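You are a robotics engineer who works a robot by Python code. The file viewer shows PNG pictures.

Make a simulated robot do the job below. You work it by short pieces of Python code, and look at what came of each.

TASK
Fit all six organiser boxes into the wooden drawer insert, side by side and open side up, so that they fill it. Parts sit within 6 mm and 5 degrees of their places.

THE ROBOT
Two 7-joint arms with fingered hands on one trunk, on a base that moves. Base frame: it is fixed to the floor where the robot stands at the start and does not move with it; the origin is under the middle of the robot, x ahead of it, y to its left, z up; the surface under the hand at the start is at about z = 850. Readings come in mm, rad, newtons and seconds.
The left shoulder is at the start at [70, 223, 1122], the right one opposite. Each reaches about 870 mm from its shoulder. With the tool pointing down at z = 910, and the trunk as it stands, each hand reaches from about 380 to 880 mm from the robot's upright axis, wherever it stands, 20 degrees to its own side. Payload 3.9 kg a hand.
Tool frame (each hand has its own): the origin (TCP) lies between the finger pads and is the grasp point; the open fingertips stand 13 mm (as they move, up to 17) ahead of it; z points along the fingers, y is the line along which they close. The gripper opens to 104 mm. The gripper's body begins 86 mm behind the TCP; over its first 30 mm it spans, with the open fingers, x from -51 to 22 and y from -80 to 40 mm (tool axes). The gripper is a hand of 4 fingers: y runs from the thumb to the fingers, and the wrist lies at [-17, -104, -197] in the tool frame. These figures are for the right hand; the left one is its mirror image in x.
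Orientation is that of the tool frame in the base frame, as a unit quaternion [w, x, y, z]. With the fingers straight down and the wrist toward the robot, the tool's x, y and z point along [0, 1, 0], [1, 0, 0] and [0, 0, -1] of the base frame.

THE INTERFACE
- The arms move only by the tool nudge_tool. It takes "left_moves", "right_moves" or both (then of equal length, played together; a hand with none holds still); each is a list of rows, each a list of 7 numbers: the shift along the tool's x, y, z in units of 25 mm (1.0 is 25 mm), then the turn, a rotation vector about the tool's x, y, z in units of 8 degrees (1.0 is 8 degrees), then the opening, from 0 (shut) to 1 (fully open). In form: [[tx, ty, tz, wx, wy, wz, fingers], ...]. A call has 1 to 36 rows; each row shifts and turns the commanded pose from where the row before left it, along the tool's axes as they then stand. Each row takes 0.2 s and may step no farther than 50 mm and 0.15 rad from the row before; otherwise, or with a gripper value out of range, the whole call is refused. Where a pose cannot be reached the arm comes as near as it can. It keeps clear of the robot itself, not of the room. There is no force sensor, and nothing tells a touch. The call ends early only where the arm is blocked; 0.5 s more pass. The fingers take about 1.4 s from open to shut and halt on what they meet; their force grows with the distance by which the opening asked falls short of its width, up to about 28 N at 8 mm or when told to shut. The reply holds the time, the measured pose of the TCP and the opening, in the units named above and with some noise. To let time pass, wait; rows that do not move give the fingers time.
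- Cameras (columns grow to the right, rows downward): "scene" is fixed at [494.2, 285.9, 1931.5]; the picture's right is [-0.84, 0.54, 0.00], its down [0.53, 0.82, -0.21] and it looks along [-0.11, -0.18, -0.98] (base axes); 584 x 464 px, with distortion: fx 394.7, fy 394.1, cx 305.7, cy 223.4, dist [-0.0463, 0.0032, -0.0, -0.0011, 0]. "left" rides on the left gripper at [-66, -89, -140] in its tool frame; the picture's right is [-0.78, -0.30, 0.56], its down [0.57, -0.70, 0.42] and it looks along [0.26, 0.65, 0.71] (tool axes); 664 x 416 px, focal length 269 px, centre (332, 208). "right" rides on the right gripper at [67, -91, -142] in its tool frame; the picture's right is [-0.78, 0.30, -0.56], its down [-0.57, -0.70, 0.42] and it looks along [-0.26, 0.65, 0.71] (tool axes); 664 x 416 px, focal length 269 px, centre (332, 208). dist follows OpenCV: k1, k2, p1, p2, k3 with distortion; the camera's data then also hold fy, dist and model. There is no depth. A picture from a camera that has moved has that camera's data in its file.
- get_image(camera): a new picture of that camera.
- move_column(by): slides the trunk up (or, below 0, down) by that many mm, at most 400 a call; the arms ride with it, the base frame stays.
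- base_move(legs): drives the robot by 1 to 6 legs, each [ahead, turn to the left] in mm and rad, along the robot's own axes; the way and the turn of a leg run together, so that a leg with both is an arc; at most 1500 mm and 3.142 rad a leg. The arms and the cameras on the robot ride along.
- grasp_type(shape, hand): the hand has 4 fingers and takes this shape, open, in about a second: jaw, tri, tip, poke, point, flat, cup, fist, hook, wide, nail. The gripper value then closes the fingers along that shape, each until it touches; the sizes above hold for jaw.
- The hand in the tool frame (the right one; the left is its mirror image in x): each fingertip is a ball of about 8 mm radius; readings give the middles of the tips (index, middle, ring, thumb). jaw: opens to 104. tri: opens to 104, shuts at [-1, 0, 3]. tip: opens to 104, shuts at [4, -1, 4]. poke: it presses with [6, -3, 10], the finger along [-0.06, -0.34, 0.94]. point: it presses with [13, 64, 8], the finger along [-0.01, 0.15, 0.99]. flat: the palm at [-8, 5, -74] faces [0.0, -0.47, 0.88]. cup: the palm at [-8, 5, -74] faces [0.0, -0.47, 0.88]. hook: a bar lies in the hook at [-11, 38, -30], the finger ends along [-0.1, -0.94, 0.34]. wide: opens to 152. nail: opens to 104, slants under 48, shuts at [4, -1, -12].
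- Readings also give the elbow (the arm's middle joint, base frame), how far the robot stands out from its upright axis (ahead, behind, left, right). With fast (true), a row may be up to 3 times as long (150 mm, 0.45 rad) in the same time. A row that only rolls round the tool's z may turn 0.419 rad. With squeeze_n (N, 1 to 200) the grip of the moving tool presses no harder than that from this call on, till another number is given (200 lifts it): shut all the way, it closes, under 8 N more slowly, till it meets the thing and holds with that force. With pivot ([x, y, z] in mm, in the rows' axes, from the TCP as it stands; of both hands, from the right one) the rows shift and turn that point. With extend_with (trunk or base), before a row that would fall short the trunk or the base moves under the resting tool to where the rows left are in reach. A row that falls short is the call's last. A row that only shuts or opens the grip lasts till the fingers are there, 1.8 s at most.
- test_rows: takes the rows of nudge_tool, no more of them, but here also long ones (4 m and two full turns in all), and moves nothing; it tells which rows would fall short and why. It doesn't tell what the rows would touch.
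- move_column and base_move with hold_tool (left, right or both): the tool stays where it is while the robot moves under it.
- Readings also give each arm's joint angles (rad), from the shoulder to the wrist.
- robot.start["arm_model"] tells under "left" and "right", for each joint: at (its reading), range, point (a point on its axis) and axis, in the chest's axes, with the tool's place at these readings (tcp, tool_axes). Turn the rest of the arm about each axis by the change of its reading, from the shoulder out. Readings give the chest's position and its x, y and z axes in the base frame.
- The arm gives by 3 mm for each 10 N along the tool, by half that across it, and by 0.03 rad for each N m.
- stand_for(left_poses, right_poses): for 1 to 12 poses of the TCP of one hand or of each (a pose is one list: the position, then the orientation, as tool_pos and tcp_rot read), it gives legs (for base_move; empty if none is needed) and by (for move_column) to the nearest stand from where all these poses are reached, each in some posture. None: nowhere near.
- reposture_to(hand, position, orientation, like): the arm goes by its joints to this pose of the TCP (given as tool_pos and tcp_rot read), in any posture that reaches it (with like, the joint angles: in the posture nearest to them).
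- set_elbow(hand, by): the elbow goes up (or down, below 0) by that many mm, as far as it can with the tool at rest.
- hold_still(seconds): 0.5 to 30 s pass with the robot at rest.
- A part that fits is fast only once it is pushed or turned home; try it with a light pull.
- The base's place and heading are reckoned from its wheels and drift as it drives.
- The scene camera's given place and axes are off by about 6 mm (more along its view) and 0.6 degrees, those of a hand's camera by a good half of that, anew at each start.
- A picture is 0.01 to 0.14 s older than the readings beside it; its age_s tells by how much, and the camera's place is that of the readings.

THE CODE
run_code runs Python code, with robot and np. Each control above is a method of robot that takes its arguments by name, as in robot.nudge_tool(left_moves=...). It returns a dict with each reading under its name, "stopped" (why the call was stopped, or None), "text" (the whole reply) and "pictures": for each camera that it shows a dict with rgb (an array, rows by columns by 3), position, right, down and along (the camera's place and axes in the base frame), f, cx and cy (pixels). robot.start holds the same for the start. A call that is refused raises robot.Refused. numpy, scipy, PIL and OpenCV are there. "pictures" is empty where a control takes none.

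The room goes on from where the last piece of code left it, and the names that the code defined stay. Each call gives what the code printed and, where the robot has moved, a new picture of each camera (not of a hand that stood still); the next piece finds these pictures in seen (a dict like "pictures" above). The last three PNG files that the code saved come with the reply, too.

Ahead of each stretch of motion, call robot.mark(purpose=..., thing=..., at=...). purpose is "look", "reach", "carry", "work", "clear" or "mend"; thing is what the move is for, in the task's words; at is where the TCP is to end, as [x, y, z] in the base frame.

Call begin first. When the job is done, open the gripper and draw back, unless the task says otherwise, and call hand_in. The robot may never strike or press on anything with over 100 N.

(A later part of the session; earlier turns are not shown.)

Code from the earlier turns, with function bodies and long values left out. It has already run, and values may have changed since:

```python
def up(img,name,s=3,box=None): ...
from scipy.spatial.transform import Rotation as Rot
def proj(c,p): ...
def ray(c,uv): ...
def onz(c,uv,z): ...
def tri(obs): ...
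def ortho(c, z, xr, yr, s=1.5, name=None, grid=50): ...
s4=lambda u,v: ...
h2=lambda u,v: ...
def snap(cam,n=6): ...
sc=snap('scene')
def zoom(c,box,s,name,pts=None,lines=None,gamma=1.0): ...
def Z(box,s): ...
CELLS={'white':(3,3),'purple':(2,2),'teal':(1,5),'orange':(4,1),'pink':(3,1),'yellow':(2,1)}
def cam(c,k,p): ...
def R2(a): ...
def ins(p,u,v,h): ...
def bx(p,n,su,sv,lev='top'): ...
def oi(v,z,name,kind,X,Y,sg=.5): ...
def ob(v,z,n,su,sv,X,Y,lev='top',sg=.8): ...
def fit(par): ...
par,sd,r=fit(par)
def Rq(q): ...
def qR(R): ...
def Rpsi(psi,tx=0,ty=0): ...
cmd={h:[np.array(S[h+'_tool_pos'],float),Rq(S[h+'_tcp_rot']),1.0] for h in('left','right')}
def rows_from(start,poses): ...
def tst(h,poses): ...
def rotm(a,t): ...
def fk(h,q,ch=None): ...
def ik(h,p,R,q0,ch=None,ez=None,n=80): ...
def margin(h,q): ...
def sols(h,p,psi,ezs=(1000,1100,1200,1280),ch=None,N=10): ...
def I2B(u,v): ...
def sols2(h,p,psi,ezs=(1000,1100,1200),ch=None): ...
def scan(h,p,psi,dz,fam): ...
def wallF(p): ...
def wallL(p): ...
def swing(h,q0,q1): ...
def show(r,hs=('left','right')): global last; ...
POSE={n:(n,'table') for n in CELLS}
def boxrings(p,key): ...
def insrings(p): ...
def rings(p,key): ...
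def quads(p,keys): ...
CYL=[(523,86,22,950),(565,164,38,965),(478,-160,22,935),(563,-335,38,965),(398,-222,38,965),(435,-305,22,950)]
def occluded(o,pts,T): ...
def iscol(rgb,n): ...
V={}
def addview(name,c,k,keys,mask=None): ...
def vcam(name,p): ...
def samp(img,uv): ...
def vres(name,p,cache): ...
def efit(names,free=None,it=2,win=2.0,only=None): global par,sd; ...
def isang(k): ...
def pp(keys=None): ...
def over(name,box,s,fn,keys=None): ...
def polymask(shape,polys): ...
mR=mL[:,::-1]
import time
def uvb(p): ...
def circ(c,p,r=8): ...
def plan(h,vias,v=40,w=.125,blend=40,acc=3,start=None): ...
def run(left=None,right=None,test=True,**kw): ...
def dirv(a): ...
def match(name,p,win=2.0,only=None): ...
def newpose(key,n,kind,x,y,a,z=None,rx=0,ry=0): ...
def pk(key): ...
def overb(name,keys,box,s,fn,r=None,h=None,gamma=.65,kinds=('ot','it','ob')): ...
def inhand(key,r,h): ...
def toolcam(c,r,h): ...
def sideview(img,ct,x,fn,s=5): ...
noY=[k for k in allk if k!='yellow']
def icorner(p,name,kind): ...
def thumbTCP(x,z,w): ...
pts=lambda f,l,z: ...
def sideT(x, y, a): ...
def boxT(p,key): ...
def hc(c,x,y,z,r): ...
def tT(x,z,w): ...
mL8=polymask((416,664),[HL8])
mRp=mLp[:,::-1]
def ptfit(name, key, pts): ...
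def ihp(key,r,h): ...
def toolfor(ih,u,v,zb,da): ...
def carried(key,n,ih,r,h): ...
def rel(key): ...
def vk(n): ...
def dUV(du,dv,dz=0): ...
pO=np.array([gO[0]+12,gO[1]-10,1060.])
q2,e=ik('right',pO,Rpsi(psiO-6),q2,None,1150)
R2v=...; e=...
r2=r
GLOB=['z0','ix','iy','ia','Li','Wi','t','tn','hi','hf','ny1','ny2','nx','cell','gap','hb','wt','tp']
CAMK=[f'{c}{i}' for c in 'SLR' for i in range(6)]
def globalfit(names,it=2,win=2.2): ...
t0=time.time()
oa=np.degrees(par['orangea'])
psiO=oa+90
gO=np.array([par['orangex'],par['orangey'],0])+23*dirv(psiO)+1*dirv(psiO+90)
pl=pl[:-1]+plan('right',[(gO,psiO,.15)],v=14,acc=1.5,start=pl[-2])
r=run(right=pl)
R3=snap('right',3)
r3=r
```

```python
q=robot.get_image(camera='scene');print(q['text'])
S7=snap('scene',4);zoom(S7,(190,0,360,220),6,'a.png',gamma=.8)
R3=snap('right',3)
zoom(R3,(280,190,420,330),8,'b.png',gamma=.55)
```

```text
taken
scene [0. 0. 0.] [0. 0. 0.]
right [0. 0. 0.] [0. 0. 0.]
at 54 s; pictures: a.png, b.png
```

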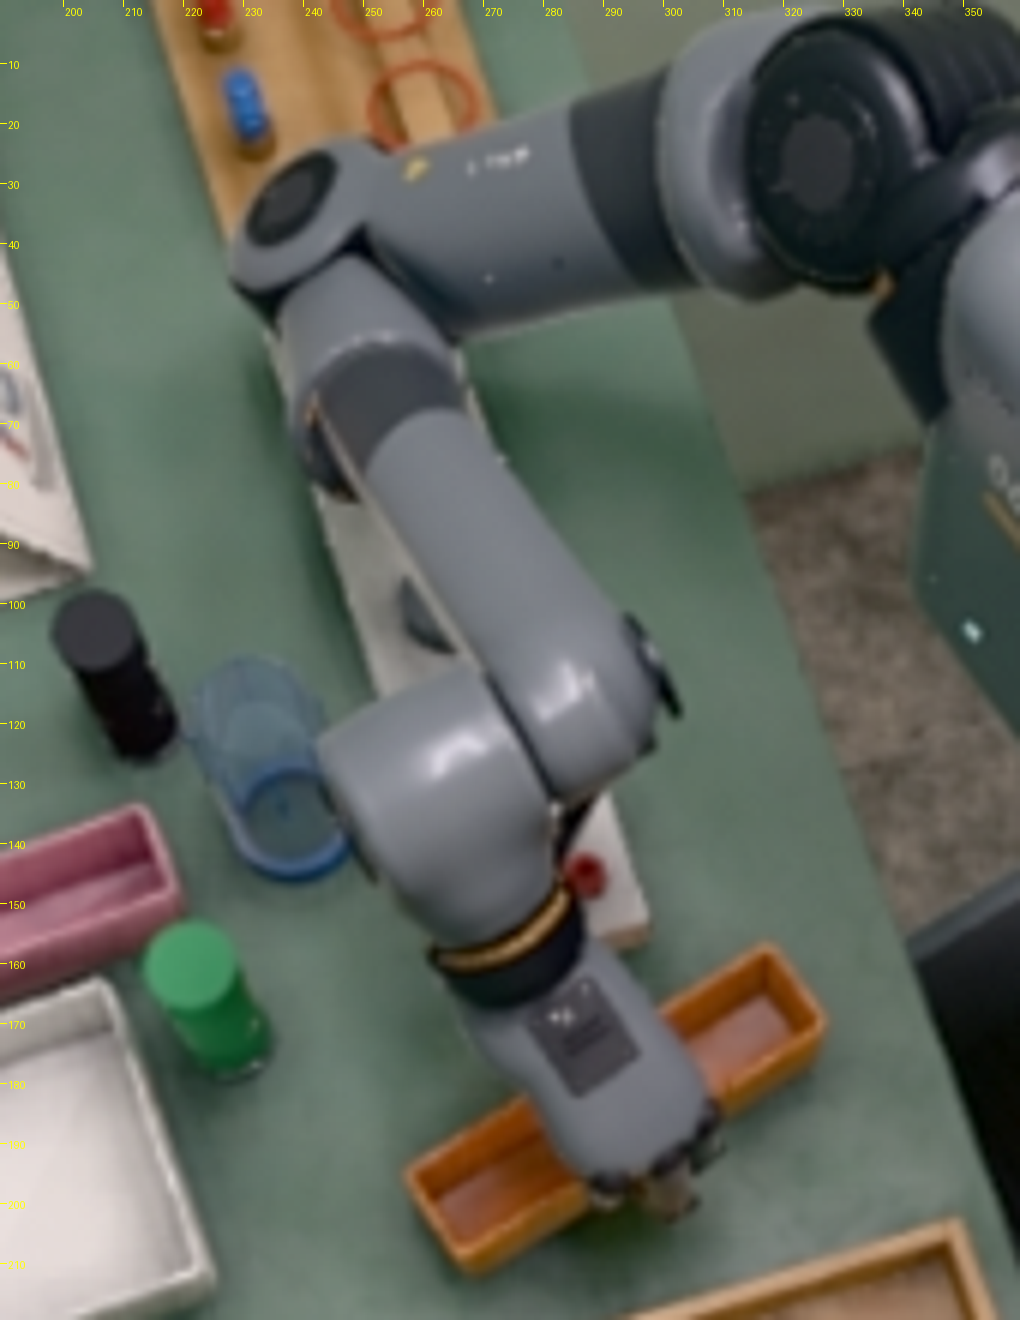

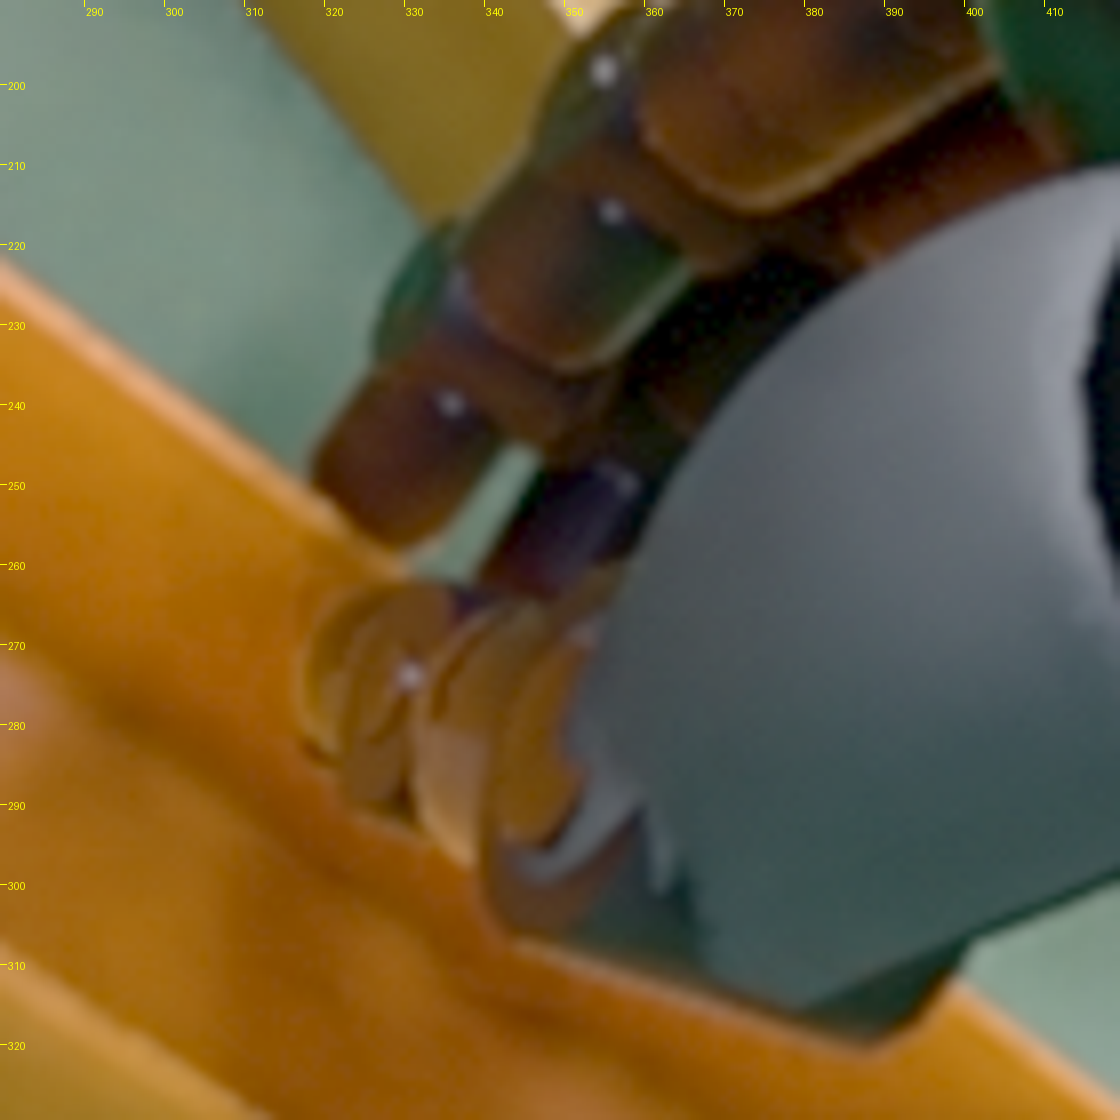

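```python
cmd['right']=[np.array(r3['right_tool_pos'],float),Rq(r3['right_tcp_rot']),.15]
P_,T_,pts_,axs_=fk('right',np.array(r3['right_joint angles']),np.array(r3['chest position']));print(pts_[3].round(),axs_[3].round(2))
robot.mark(purpose='mend',thing='orange organiser box',at=[gO[0],gO[1],925])
r=run(right=plan('right',[(gO+[0,2,36],psiO,.24)],v=12,acc=1.5))
r=robot.move_column(by=130,hold_tool='right');show(r);print(r['right_fingertips'])
cmd['left'][0]=cmd['left'][0]+[0,0,130]
```

```text
[ 244. -403.  971.] [ 0.32 -0.44  0.84]
stopped None t 55.2 chest [-0.6, -0.6, 1124.8]
right [344.4   6.1 924.5] err [-1.8  1.5  0.5] [ 0.11  0.   -0.07] grip 24.4 q [0.623, 0.803, -0.66, 2.503, 1.347, -1.408, -0.14] elbow [256.1, -397.5, 972.0]
tips [[9.1, 19.8, 4.3], [-10.8, 19.8, 4.3], [-30.1, -7.2, -53.5], [-0.1, -20.8, 3.1]]
stopped None t 57.7 chest [0.7, -0.3, 1255.9]
left [ 657.2  330.7 1279. ] err [ -2.8   0.7 129. ] [ 0.02  0.16 -0.02] grip 26.0 q [1.67, 1.443, -1.276, 1.531, 1.754, -1.197, 0.208] elbow [231.5, 448.1, 1371.1]
right [346.5   5.4 921.3] err [ 0.3  0.8 -2.7] [ 0.11  0.12 -0.07] grip 24.4 q [0.426, 0.805, -0.906, 2.367, 1.059, -1.197, -0.34] elbow [206.4, -405.4, 1068.3]
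[[9.1, 19.8, 4.3], [-10.8, 19.8, 4.3], [-30.1, -7.2, -53.5], [-0.1, -20.8, 3.1]]
at 58 s; pictures: scene, right, left
```

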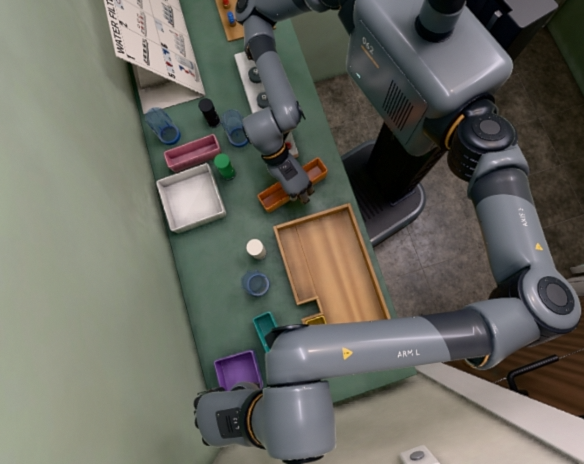

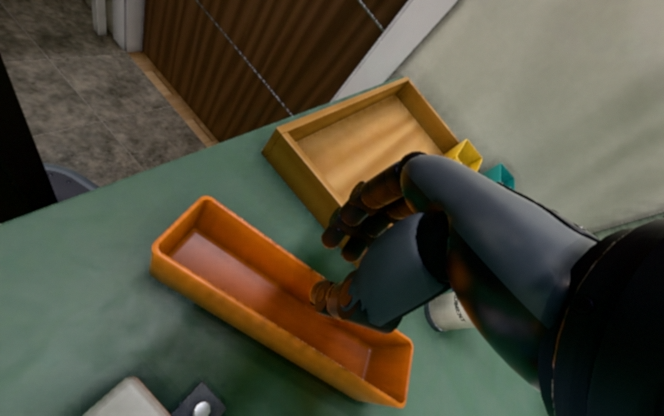

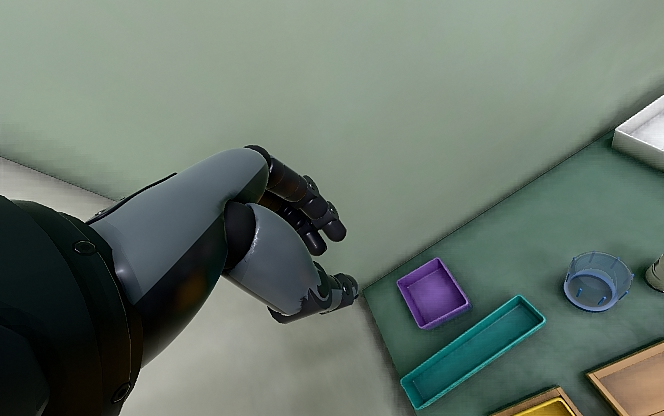

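```python
r4=r
S8=snap('scene',5);R4=snap('right',3)
im=np.concatenate([sc['rgb'][0:180,200:320],S8['rgb'][0:180,200:320]],1);up(im,'b.png',5)
newpose('o1','orange','table',par['orangex'],par['orangey']+3,par['orangea']-np.radians(1.7))
cur=['ins','white','purple','teal','pink','Y']
mR8=mL8[:,::-1]
addview('R4',R4,'R',cur+['o1'],mR8);addview('R3',R3,'R',cur+['o1'],mRp|mR8)
efit(['R4'],vk('R4'),it=1,win=3,only=['ins'])
efit(['R4'],pk('o1'),it=4,win=4,only=['o1']);pp(pk('o1')+pk('orange'))
overb('R4',['ins','o1'],(130,60,450,416),3,'a.png',r4,'right',gamma=.8)
```

```text
scene [0. 0. 0.] [0. 0. 0.]
right [0. 0. 0.] [0.00000000e+00 1.11022302e-16 0.00000000e+00]
n {'R4': 79} med [0.49]
n {'R4': 54} med [0.78]
o1x 347.04±0.10 | o1y -19.44±0.11 | o1a 1.14±0.11 | orangex 348.85±0.00 | orangey -20.26±0.00 | orangea 4.19±0.00
at 58 s; pictures: b.png, a.png
```

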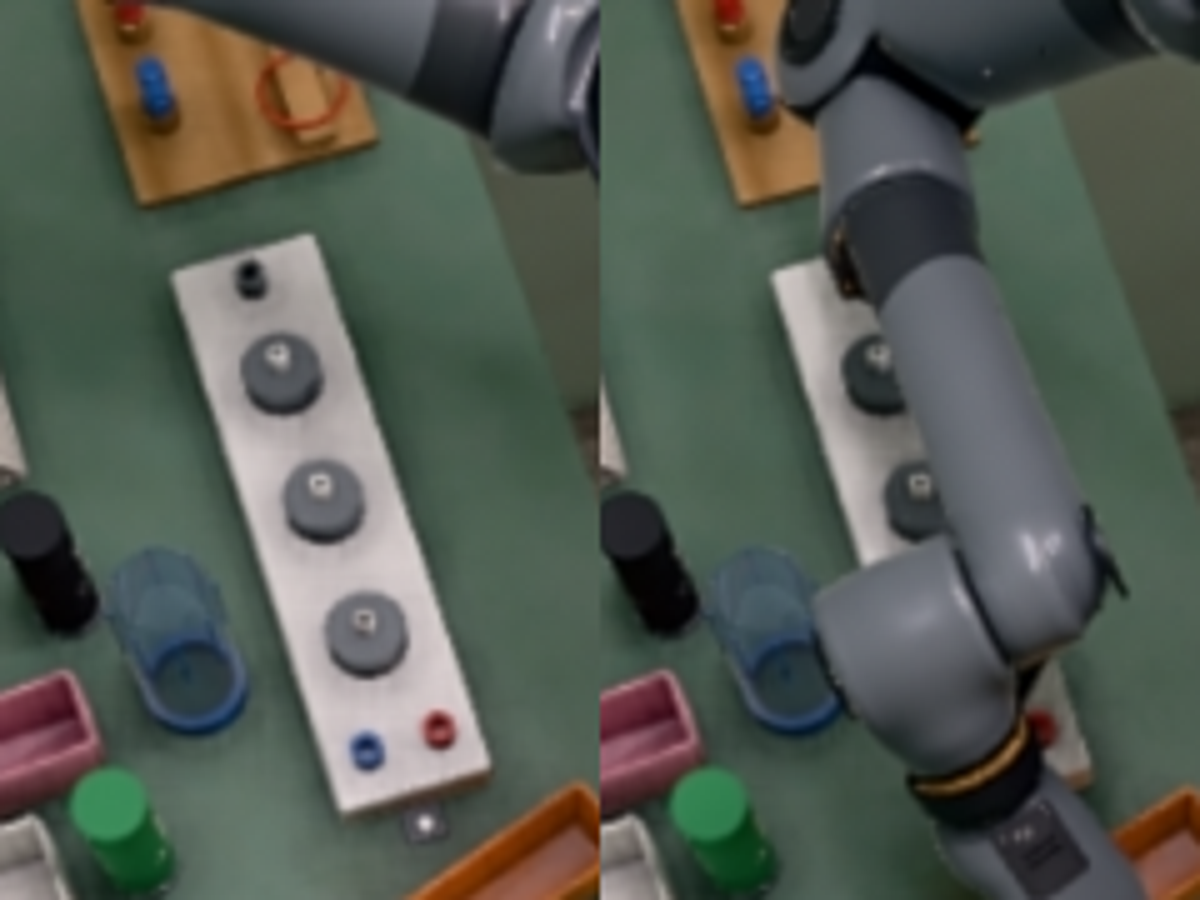

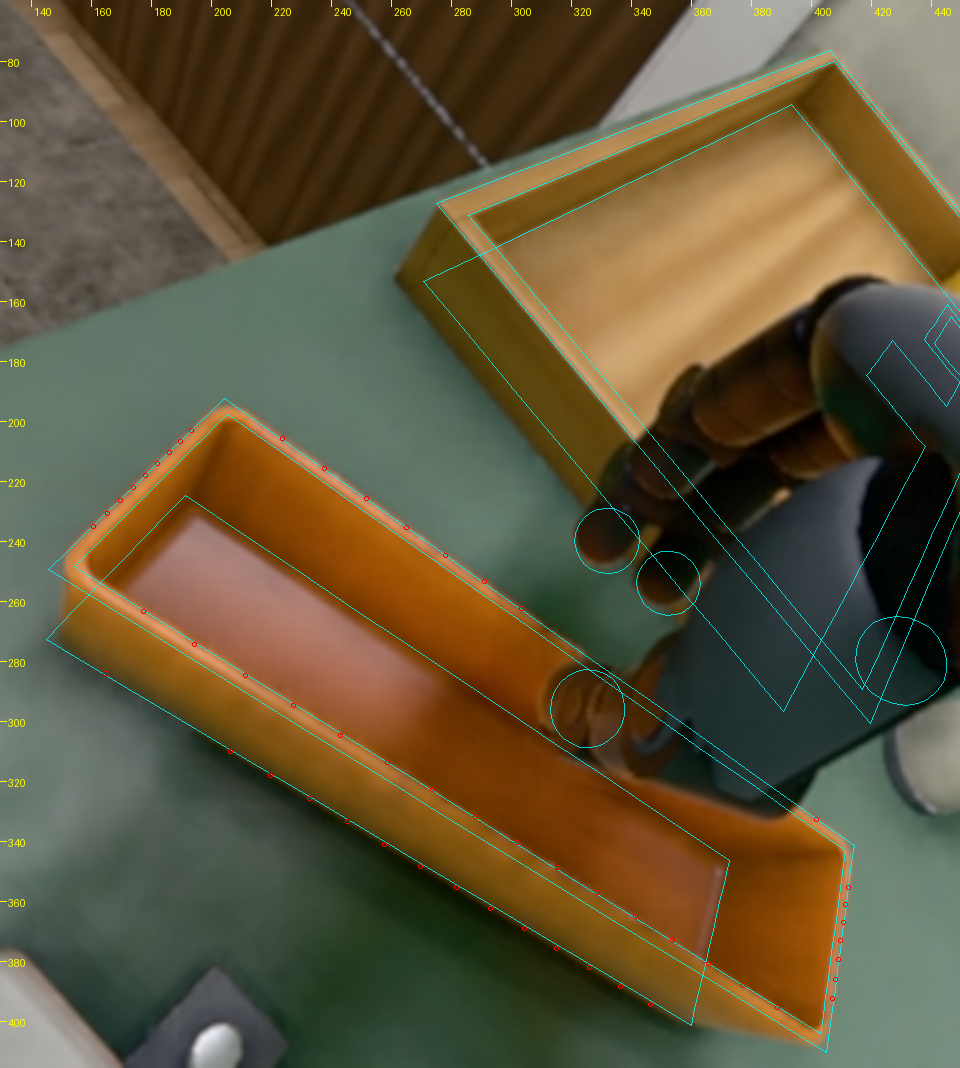

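```python
globalfit(['S0','S5','L0','L1','L2','L4','L5','L8','L14','R0','R1','R2','R4'],it=2)
pp(pk('o1')+vk('R4'))
overb('R4',['ins','o1'],(130,170,430,416),4,'a.png',r4,'right',gamma=.8)
```

```text
n {'S0': 196, 'S5': 143, 'L0': 257, 'L1': 127, 'L2': 46, 'L4': 171, 'L5': 78, 'L8': 133, 'L14': 87, 'R0': 115, 'R1': 144, 'R2': 159, 'R4': 144} med [0.37, 0.34, 0.28, 0.24, 0.3, 0.14, 0.31, 0.16, 0.31, 0.38, 0.31, 0.49, 0.47]
z0 850.63±1.40 | ix 397.70±0.50 | iy 257.94±0.52 | ia -14.92±0.07 | Li 351.86±0.52 | Wi 201.64±0.31 | t 7.81±0.08 | tn 5.72±0.12 | hi 40.02±0.41 | hf 3.26±0.51 | ny1 74.68±0.20 | ny2 25.67±0.21 | nx 50.83±0.19 | cell 50.13±0.10 | gap 1.30±0.20 | hb 49.81±0.41 | wt 2.75±0.18 | tp 1.41±0.21 | S0 -1.76±2.84 | S1 -1.60±3.14 | S2 11.39±1.79 | S3 0.03±0.17 | S4 -0.12±0.15 | S5 0.08±0.08 | L0 2.04±0.91 | L1 -0.91±0.74 | L2 -9.80±0.96 | L3 -0.17±0.07 | L4 -0.27±0.07 | L5 -0.06±0.07 | R0 -2.39±0.88 | R1 -4.40±0.84 | R2 -6.09±1.03 | R3 0.06±0.09 | R4 -0.08±0.08 | R5 0.26±0.09
o1x 347.05±0.49 | o1y -19.45±0.53 | o1a 1.17±0.16 | R4_0 0.05±0.43 | R4_1 -0.05±0.43 | R4_2 -0.02±0.41 | R4_3 0.02±0.08 | R4_4 0.12±0.08 | R4_5 -0.03±0.09
at 58 s; pictures: a.png
```

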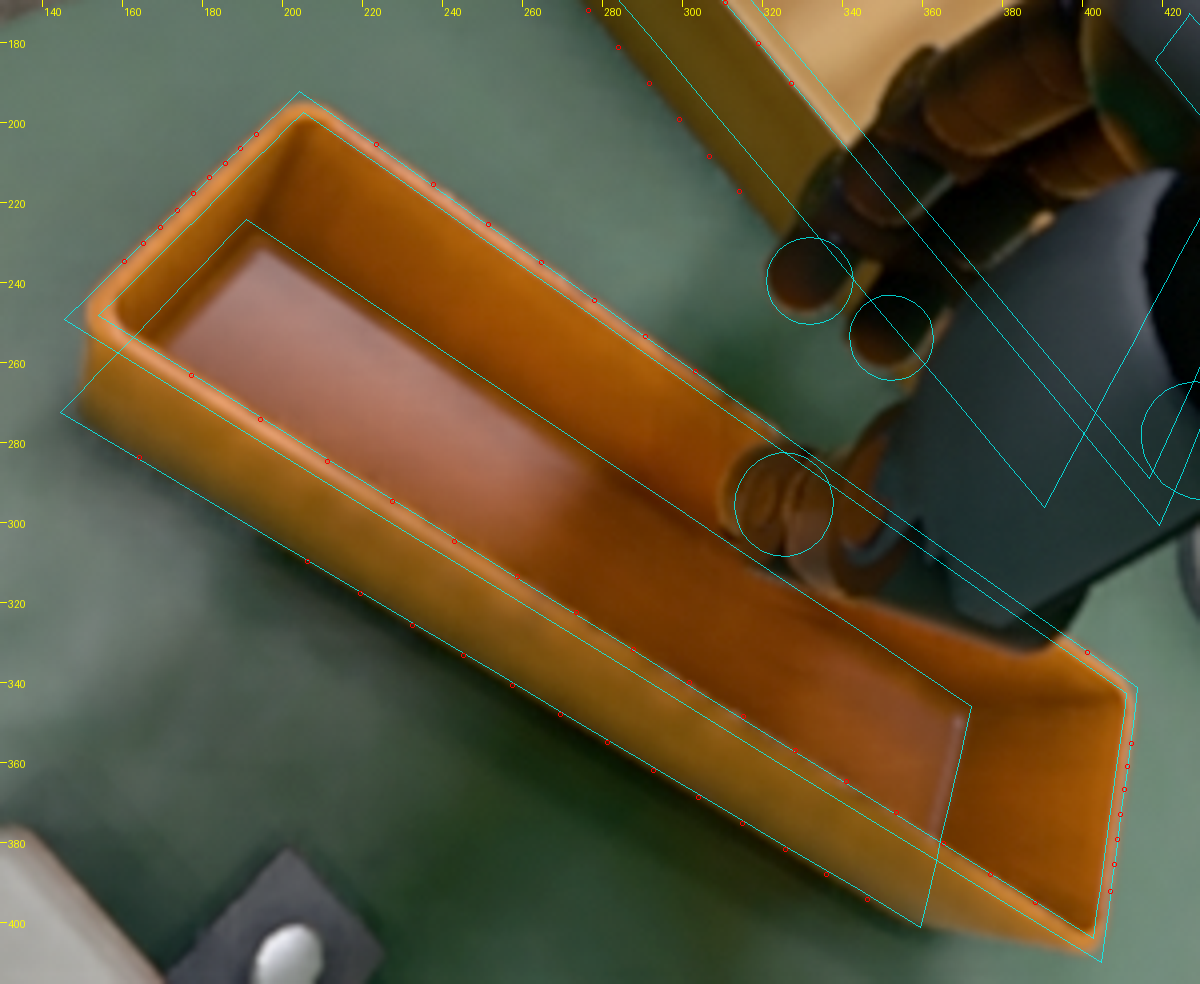

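```python
psiO=np.degrees(par['o1a'])+90
gO=np.array([par['o1x'],par['o1y'],0])+24.5*dirv(psiO)+1*dirv(psiO+90);gO[2]=890
robot.mark(purpose='reach',thing='orange organiser box',at=list(gO))
r=run(right=plan('right',[(gO,psiO,.24)],v=13,acc=1.5))
if r['stopped'] is None and abs(r['right_tool_pos'][2]-890)<4:
    r=run(right=[(gO,Rpsi(psiO),0.)],squeeze_n=20);r5=r
    R5=snap('right',2)
```

```text
stopped None t 59.0 chest [0.8, -0.2, 1255.8]
right [346.5   5.1 889. ] err [ 1.   0.1 -1. ] [0.11 0.23 0.32] grip 24.4 q [0.372, 0.792, -0.956, 2.316, 0.965, -1.133, -0.34] elbow [192.7, -404.5, 1058.0]
tips [[9.1, 19.8, 4.3], [-10.8, 19.8, 4.3], [-30.1, -7.2, -53.5], [-0.1, -20.8, 3.1]]
stopped None t 60.5 chest [0.9, -0.2, 1255.8]
right [346.6   5.1 889. ] err [ 1.1  0.1 -1. ] [0.11 0.23 0.32] grip 0.2 q [0.374, 0.792, -0.956, 2.316, 0.967, -1.133, -0.34] elbow [192.7, -404.5, 1058.0]
tips [[7.3, 7.3, 2.4], [-11.4, 4.7, 4.0], [-30.7, -7.1, -55.2], [-0.6, -8.9, 2.9]]
right [0. 0. 0.] [0. 0. 0.]
at 60 s; pictures: scene, right
```

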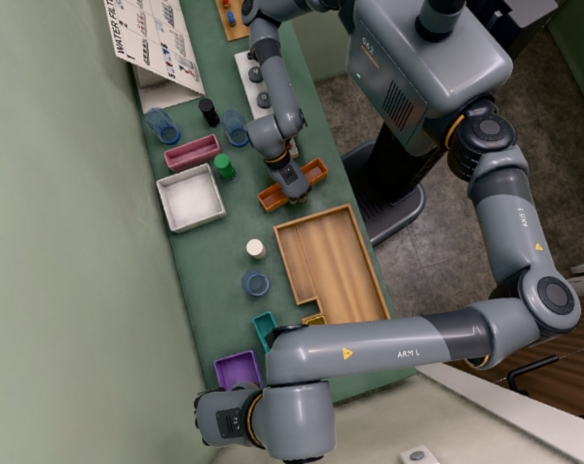

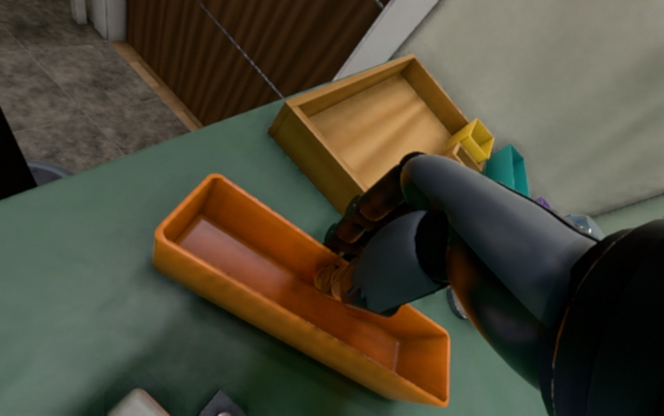

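```python
newpose('o2','orange','free',par['o1x'],par['o1y'],par['o1a']+np.radians(3),par['z0'])
addview('R5',R5,'R',cur+['o2'],mRp|mR8)
efit(['R5'],vk('R5'),it=1,win=3,only=['ins'])
efit(['R5'],pk('o2'),it=5,win=5,only=['o2']);ihO=ihp('o2',r5,'right')
pT,RT=toolfor(ihO,0,-150,905,0)
robot.mark(purpose='carry',thing='orange organiser box',at=[pT[0],pT[1],892])
r=run(right=plan('right',[(gO+[0,0,58],psiO,0)],v=20,acc=2));r6=r
R6=snap('right',3)
carried('o3','orange',ihO,r,'right');addview('R6',R6,'R',cur+['o3'],mRp|mR8)
overb('R6',['ins','o3'],(120,60,480,416),3,'a.png',r6,'right',gamma=.8)
overb('R5',['ins','o2'],(120,60,480,416),3,'b.png',r5,'right',gamma=.8)
```

```text
n {'R5': 91} med [0.74]
n {'R5': 57} med [0.32]
o2 in hand [ -0.2 -25.2  37.9] up [-0.     0.008 -1.   ] tilt about x 0.5 about y -0.0 yaw 0.5
stopped None t 61.8 chest [0.7, -0.3, 1255.8]
right [344.8   5.1 947.3] err [-0.7  0.1 -0.7] [0.11 0.12 0.32] grip 0.2 q [0.44, 0.819, -0.869, 2.421, 1.061, -1.229, -0.251] elbow [208.6, -409.3, 1072.8]
tips [[7.3, 7.3, 2.4], [-11.4, 4.7, 4.0], [-30.2, -4.4, -62.9], [0.4, -7.9, 2.3]]
right [0.00000000e+00 1.42108547e-14 0.00000000e+00] [0.00000000e+00 0.00000000e+00 1.11022302e-16]
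at 62 s; pictures: scene, right, a.png, b.png
```

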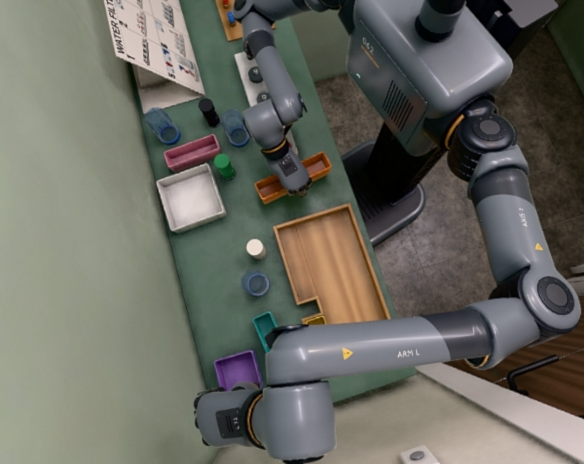

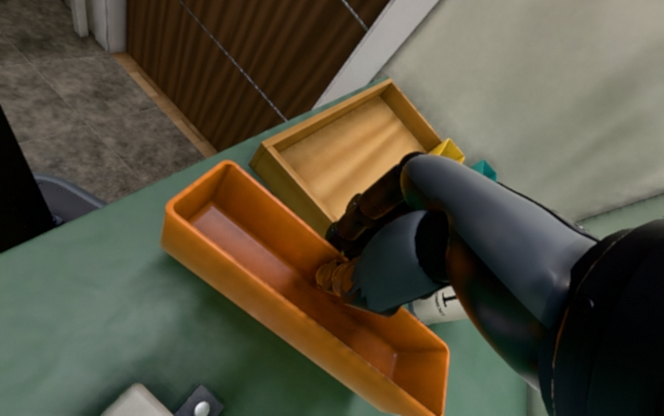

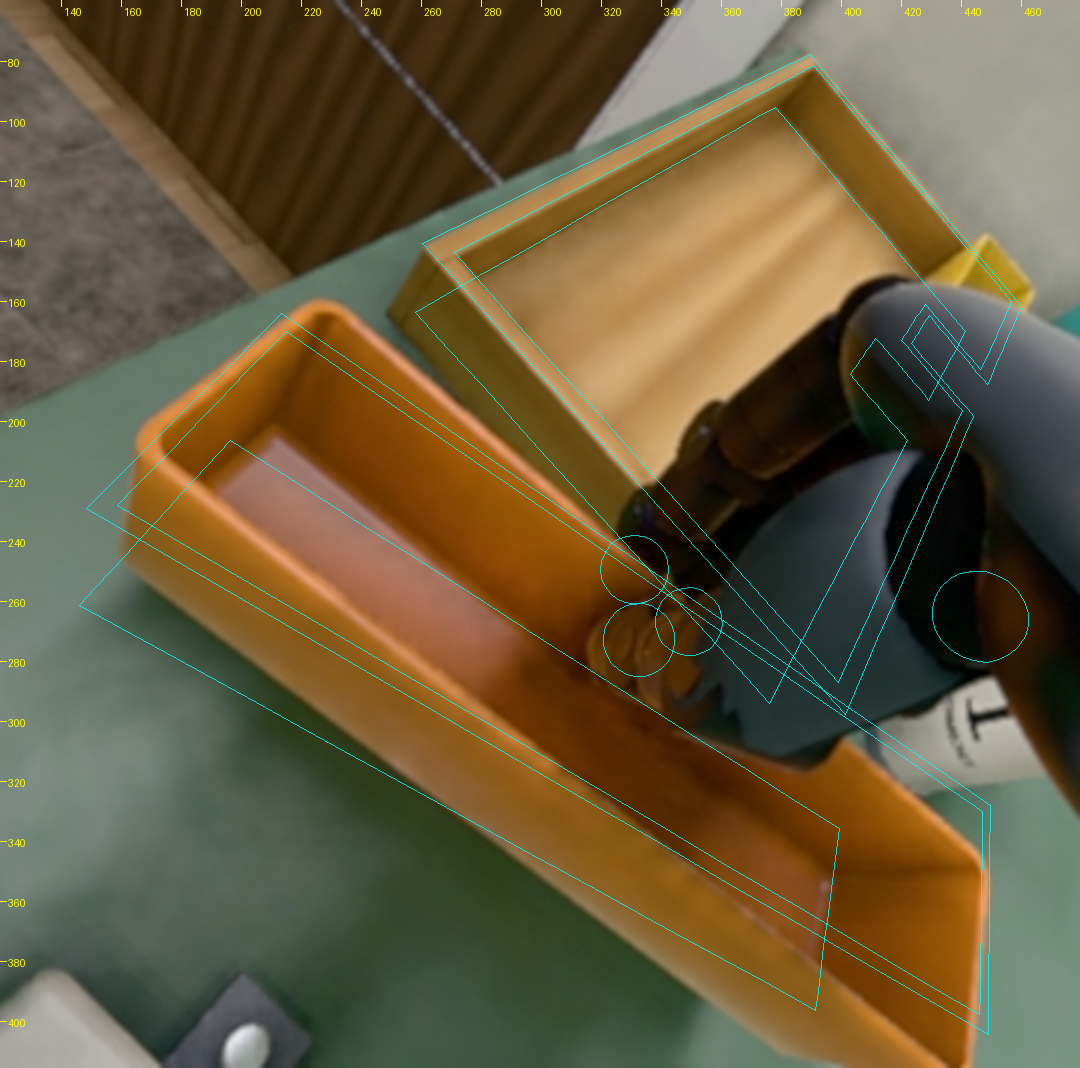

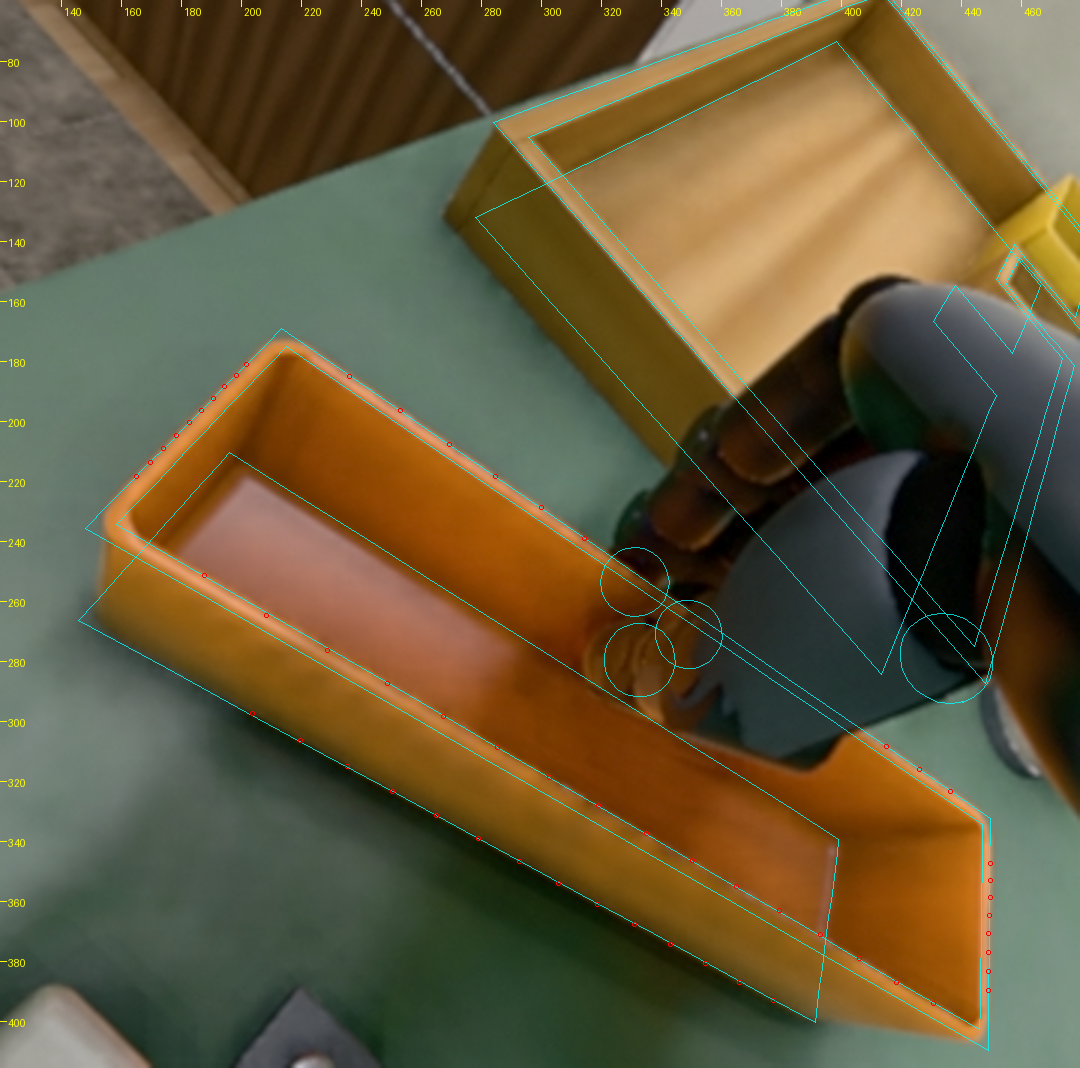

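```python
z=Z((120,60),3)
efit(['R6'],vk('R6'),it=1,win=3,only=['ins'])
# box x = away from the robot, y = left; corners 0(+,+) 1(-,+) 2(-,-) 3(+,-)
ptfit('R6','o3',[((0,1),'ot',z(380,333)),((0,1),'ot',z(600,530)),((0,1),'ot',z(950,828)),((1,2),'ot',z(180,394)),((1,2),'ot',z(280,318)),((2,3),'mid',z(220,500)),((2,3),'mid',z(520,740)),((2,3),'mid',z(880,1015)),((3,0),'ot',z(985,910)),((3,0),'ot',z(974,1030)),((2,3),'ob',z(250,660)),((2,3),'ob',z(700,993))])
efit(['R6'],pk('o3'),it=3,win=2.5,only=['o3']);ihO=ihp('o3',r6,'right');rel('o3')
overb('R6',['o3'],(140,140,470,416),4,'a.png',r6,'right',gamma=.8)
```

```text
n {'R6': 84} med [0.68]
ptfit [ 0.6 -1.3 -0.5 -0.3  0.5 -0.7  0.9 -0.7  0.5 -0.1  0.1 -0.4]
n {'R6': 57} med [0.26]
o3 in hand [  1.6 -25.6  37.8] up [-0.004  0.009 -1.   ] tilt about x 0.5 about y -0.3 yaw 7.3
o3 centre uv [  19.6 -282.9] z 909.5 up(uv) [0.2 0.5] yaw 9.13
   ob [(112.9, -244.6, 908.8), (-81.0, -275.8, 909.8), (-73.7, -321.2, 910.2), (120.2, -290.0, 909.1)]
   ot [(114.3, -242.6, 958.5), (-82.4, -274.2, 959.6), (-74.6, -322.4, 960.0), (122.1, -290.8, 958.9)]
at 62 s; pictures: a.png
```

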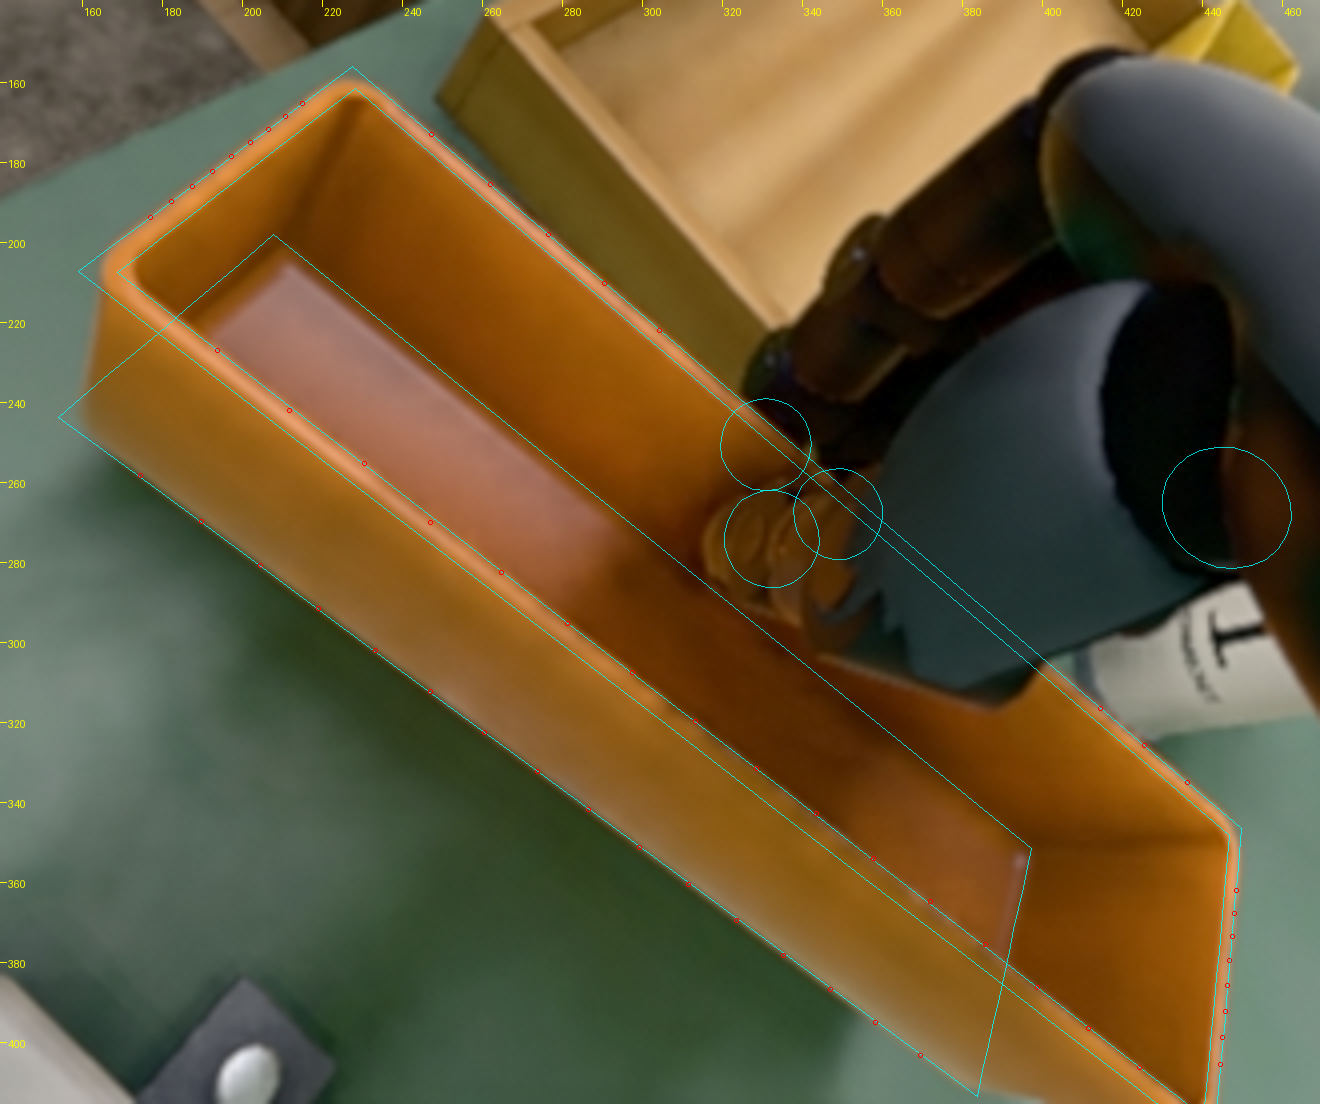

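```python
pT,RT=toolfor(ihO,0,-146,900,0)
r=run(right=plan('right',[(pT+[0,-8,9],RT,0),(pT,RT,0)],v=28,blend=8,acc=2.5));r7=r
R7=snap('right',3)
carried('o4','orange',ihO,r,'right');addview('R7',R7,'R',cur+['o4'],mRp|mR8)
efit(['R7'],vk('R7'),it=2,win=3,only=['ins']);pp(vk('R7'))
efit(['R7'],pk('o4'),it=4,win=4,only=['o4']);ihO2=ihp('o4',r7,'right');rel('o4')
overb('R7',['ins','o4'],(140,90,500,416),4,'a.png',gamma=.8)
```

```text
stopped None t 63.8 chest [0.9, -0.3, 1255.8]
right [364.6 142.3 937.4] err [-0.3  0.6 -0.6] [ 0.18 -0.07  0.42] grip 0.2 q [0.628, 0.393, -1.1, 2.107, 0.731, -1.239, 0.066] elbow [264.4, -288.1, 1042.8]
tips [[7.3, 7.3, 2.4], [-10.9, 3.5, 3.6], [-30.4, -4.7, -63.9], [0.4, -7.9, 2.3]]
right [0. 0. 0.] [0.00000000e+00 0.00000000e+00 1.11022302e-16]
n {'R7': 74} med [0.6]
R7_0 -0.40±0.39 | R7_1 -0.19±0.32 | R7_2 0.09±0.26 | R7_3 -0.04±0.06 | R7_4 -0.14±0.07 | R7_5 0.04±0.08
n {'R7': 55} med [0.53]
o4 in hand [  2.  -23.1  40.3] up [ 0.032  0.026 -0.999] tilt about x 1.5 about y 1.8 yaw 8.2
o4 centre uv [  -0.9 -142.9] z 896.8 up(uv) [-2.2  0.5] yaw -0.5
   ob [(97.4, -120.8, 900.4), (-98.9, -119.1, 892.8), (-99.3, -165.1, 893.1), (97.0, -166.8, 900.8)]
   ot [(96.9, -119.0, 950.2), (-102.2, -117.2, 942.5), (-102.6, -166.0, 942.8), (96.4, -167.8, 950.6)]
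at 64 s; pictures: scene, right, a.png
```

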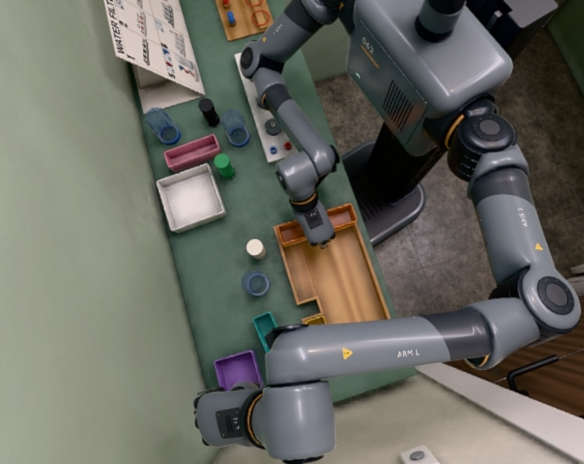

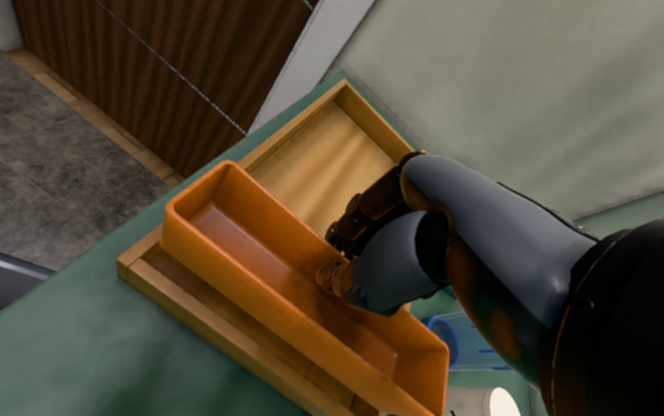

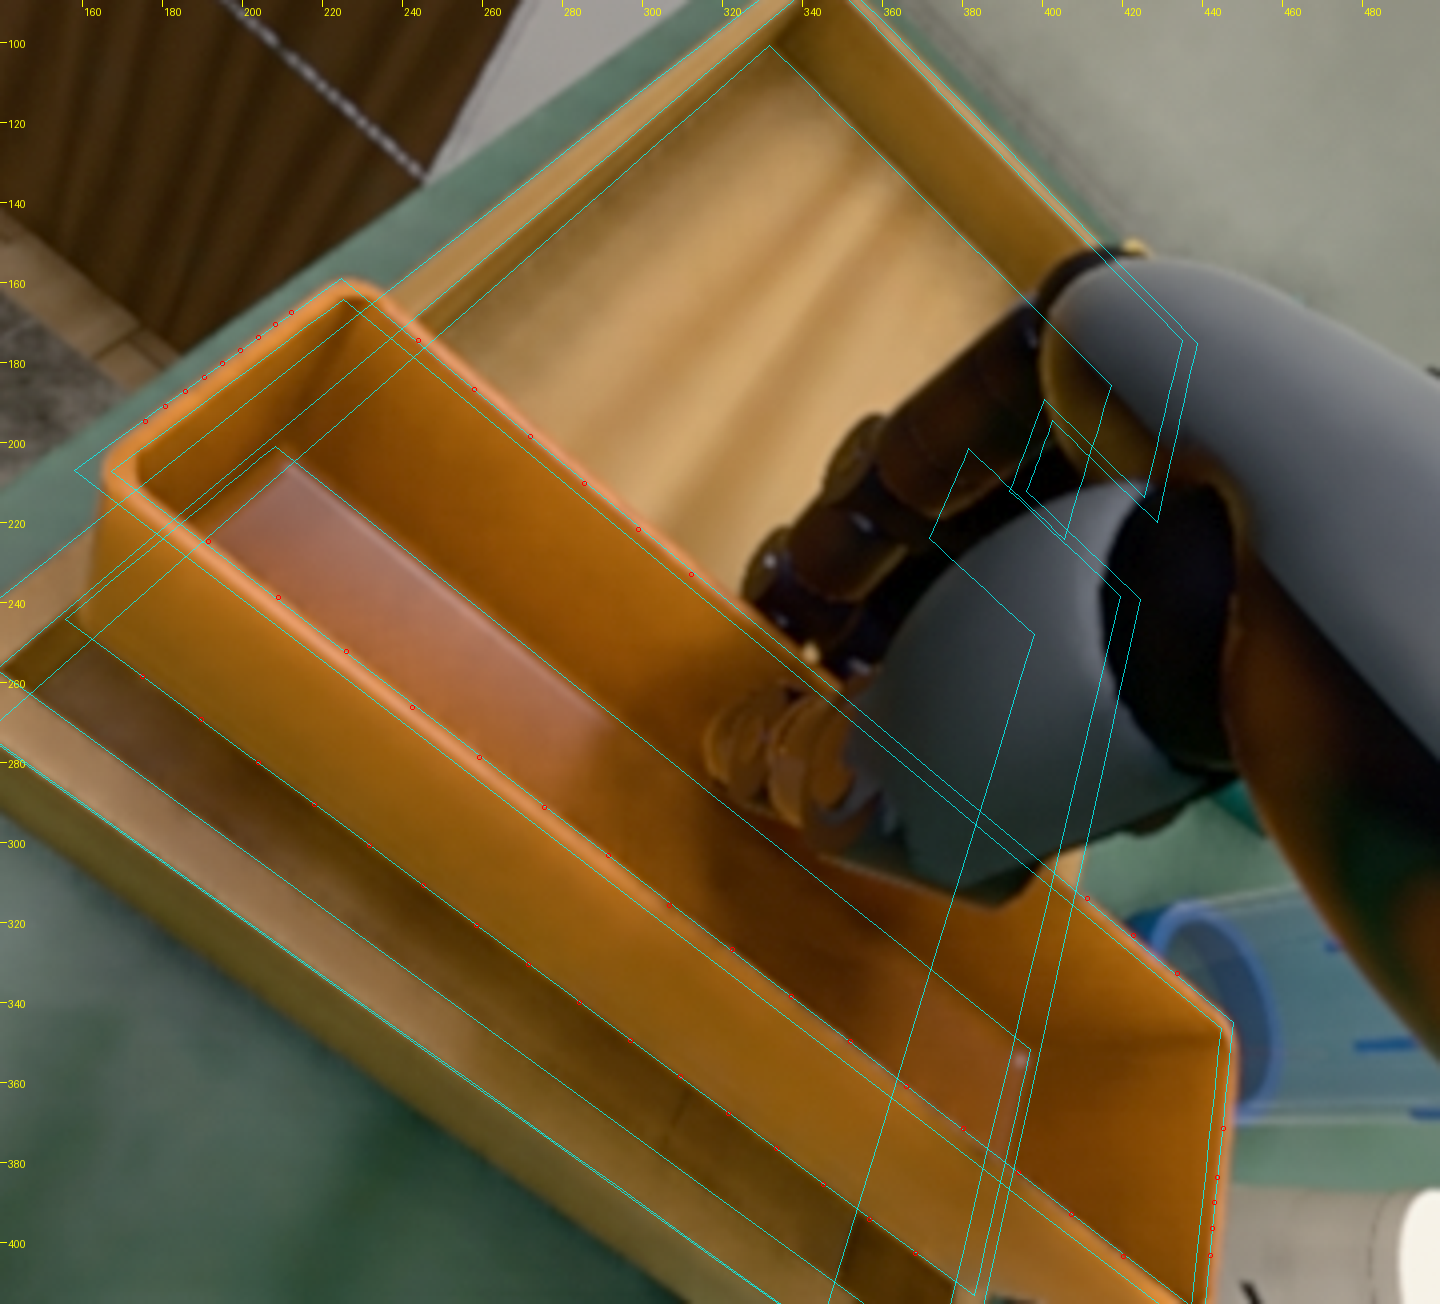

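```python
def camT(name):
    c=vcam(name,par);return np.stack([c['right'],c['down'],c['along']],1),c['position']
def carry_cam(key0,view0,key1,view1):
    R_,t_=boxT(par,key0);A,a=camT(view0);B,b=camT(view1)
    M=B@A.T@R_;t=b+B@A.T@(t_-a);an=np.arctan2(M[1,0],M[0,0]);rv=(Rot.from_euler('z',-an)*Rot.from_matrix(M)).as_rotvec()
    newpose(key1,POSE[key0][0],'free',t[0],t[1],an+rv[2],t[2],rv[0],rv[1])
carry_cam('o3','R6','o4','R7');rel('o4')
efit(['R7'],pk('o4'),it=2,win=1.25,only=['o4']);ihO2=ihp('o4',r7,'right');rel('o4')
overb('R7',['ins','o4'],(100,140,470,416),4,'a.png',gamma=.8)
S9=snap('scene',6);addview('S9',S9,'S',cur+['o4'],None)
overb('S9',['ins','o4'],(265,190,375,260),12,'b.png',gamma=1,kinds=('ot',))
```

```text
o4 centre uv [  -0.6 -144.2] z 900.7 up(uv) [0.  0.1] yaw 0.37
   ob [(97.4, -120.5, 900.6), (-99.0, -121.8, 900.8), (-98.7, -167.8, 900.9), (97.7, -166.5, 900.7)]
   ot [(98.8, -119.0, 950.4), (-100.4, -120.3, 950.6), (-100.0, -169.1, 950.7), (99.2, -167.8, 950.5)]
n {'R7': 53} med [0.39]
o4 in hand [  1.8 -24.1  37.1] up [ 0.005  0.015 -1.   ] tilt about x 0.8 about y 0.3 yaw 7.7
o4 centre uv [  -0.6 -143.9] z 900.0 up(uv) [-0.6  0.1] yaw 0.03
   ob [(97.6, -120.8, 901.0), (-98.8, -120.9, 898.9), (-98.8, -166.9, 898.9), (97.6, -166.8, 901.0)]
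   ot [(98.5, -119.3, 950.8), (-100.7, -119.4, 948.7), (-100.7, -168.3, 948.7), (98.5, -168.2, 950.9)]
scene [0.00000000e+00 5.68434189e-14 0.00000000e+00] [0.00000000e+00 0.00000000e+00 1.11022302e-16]
at 64 s; pictures: a.png, b.png
```

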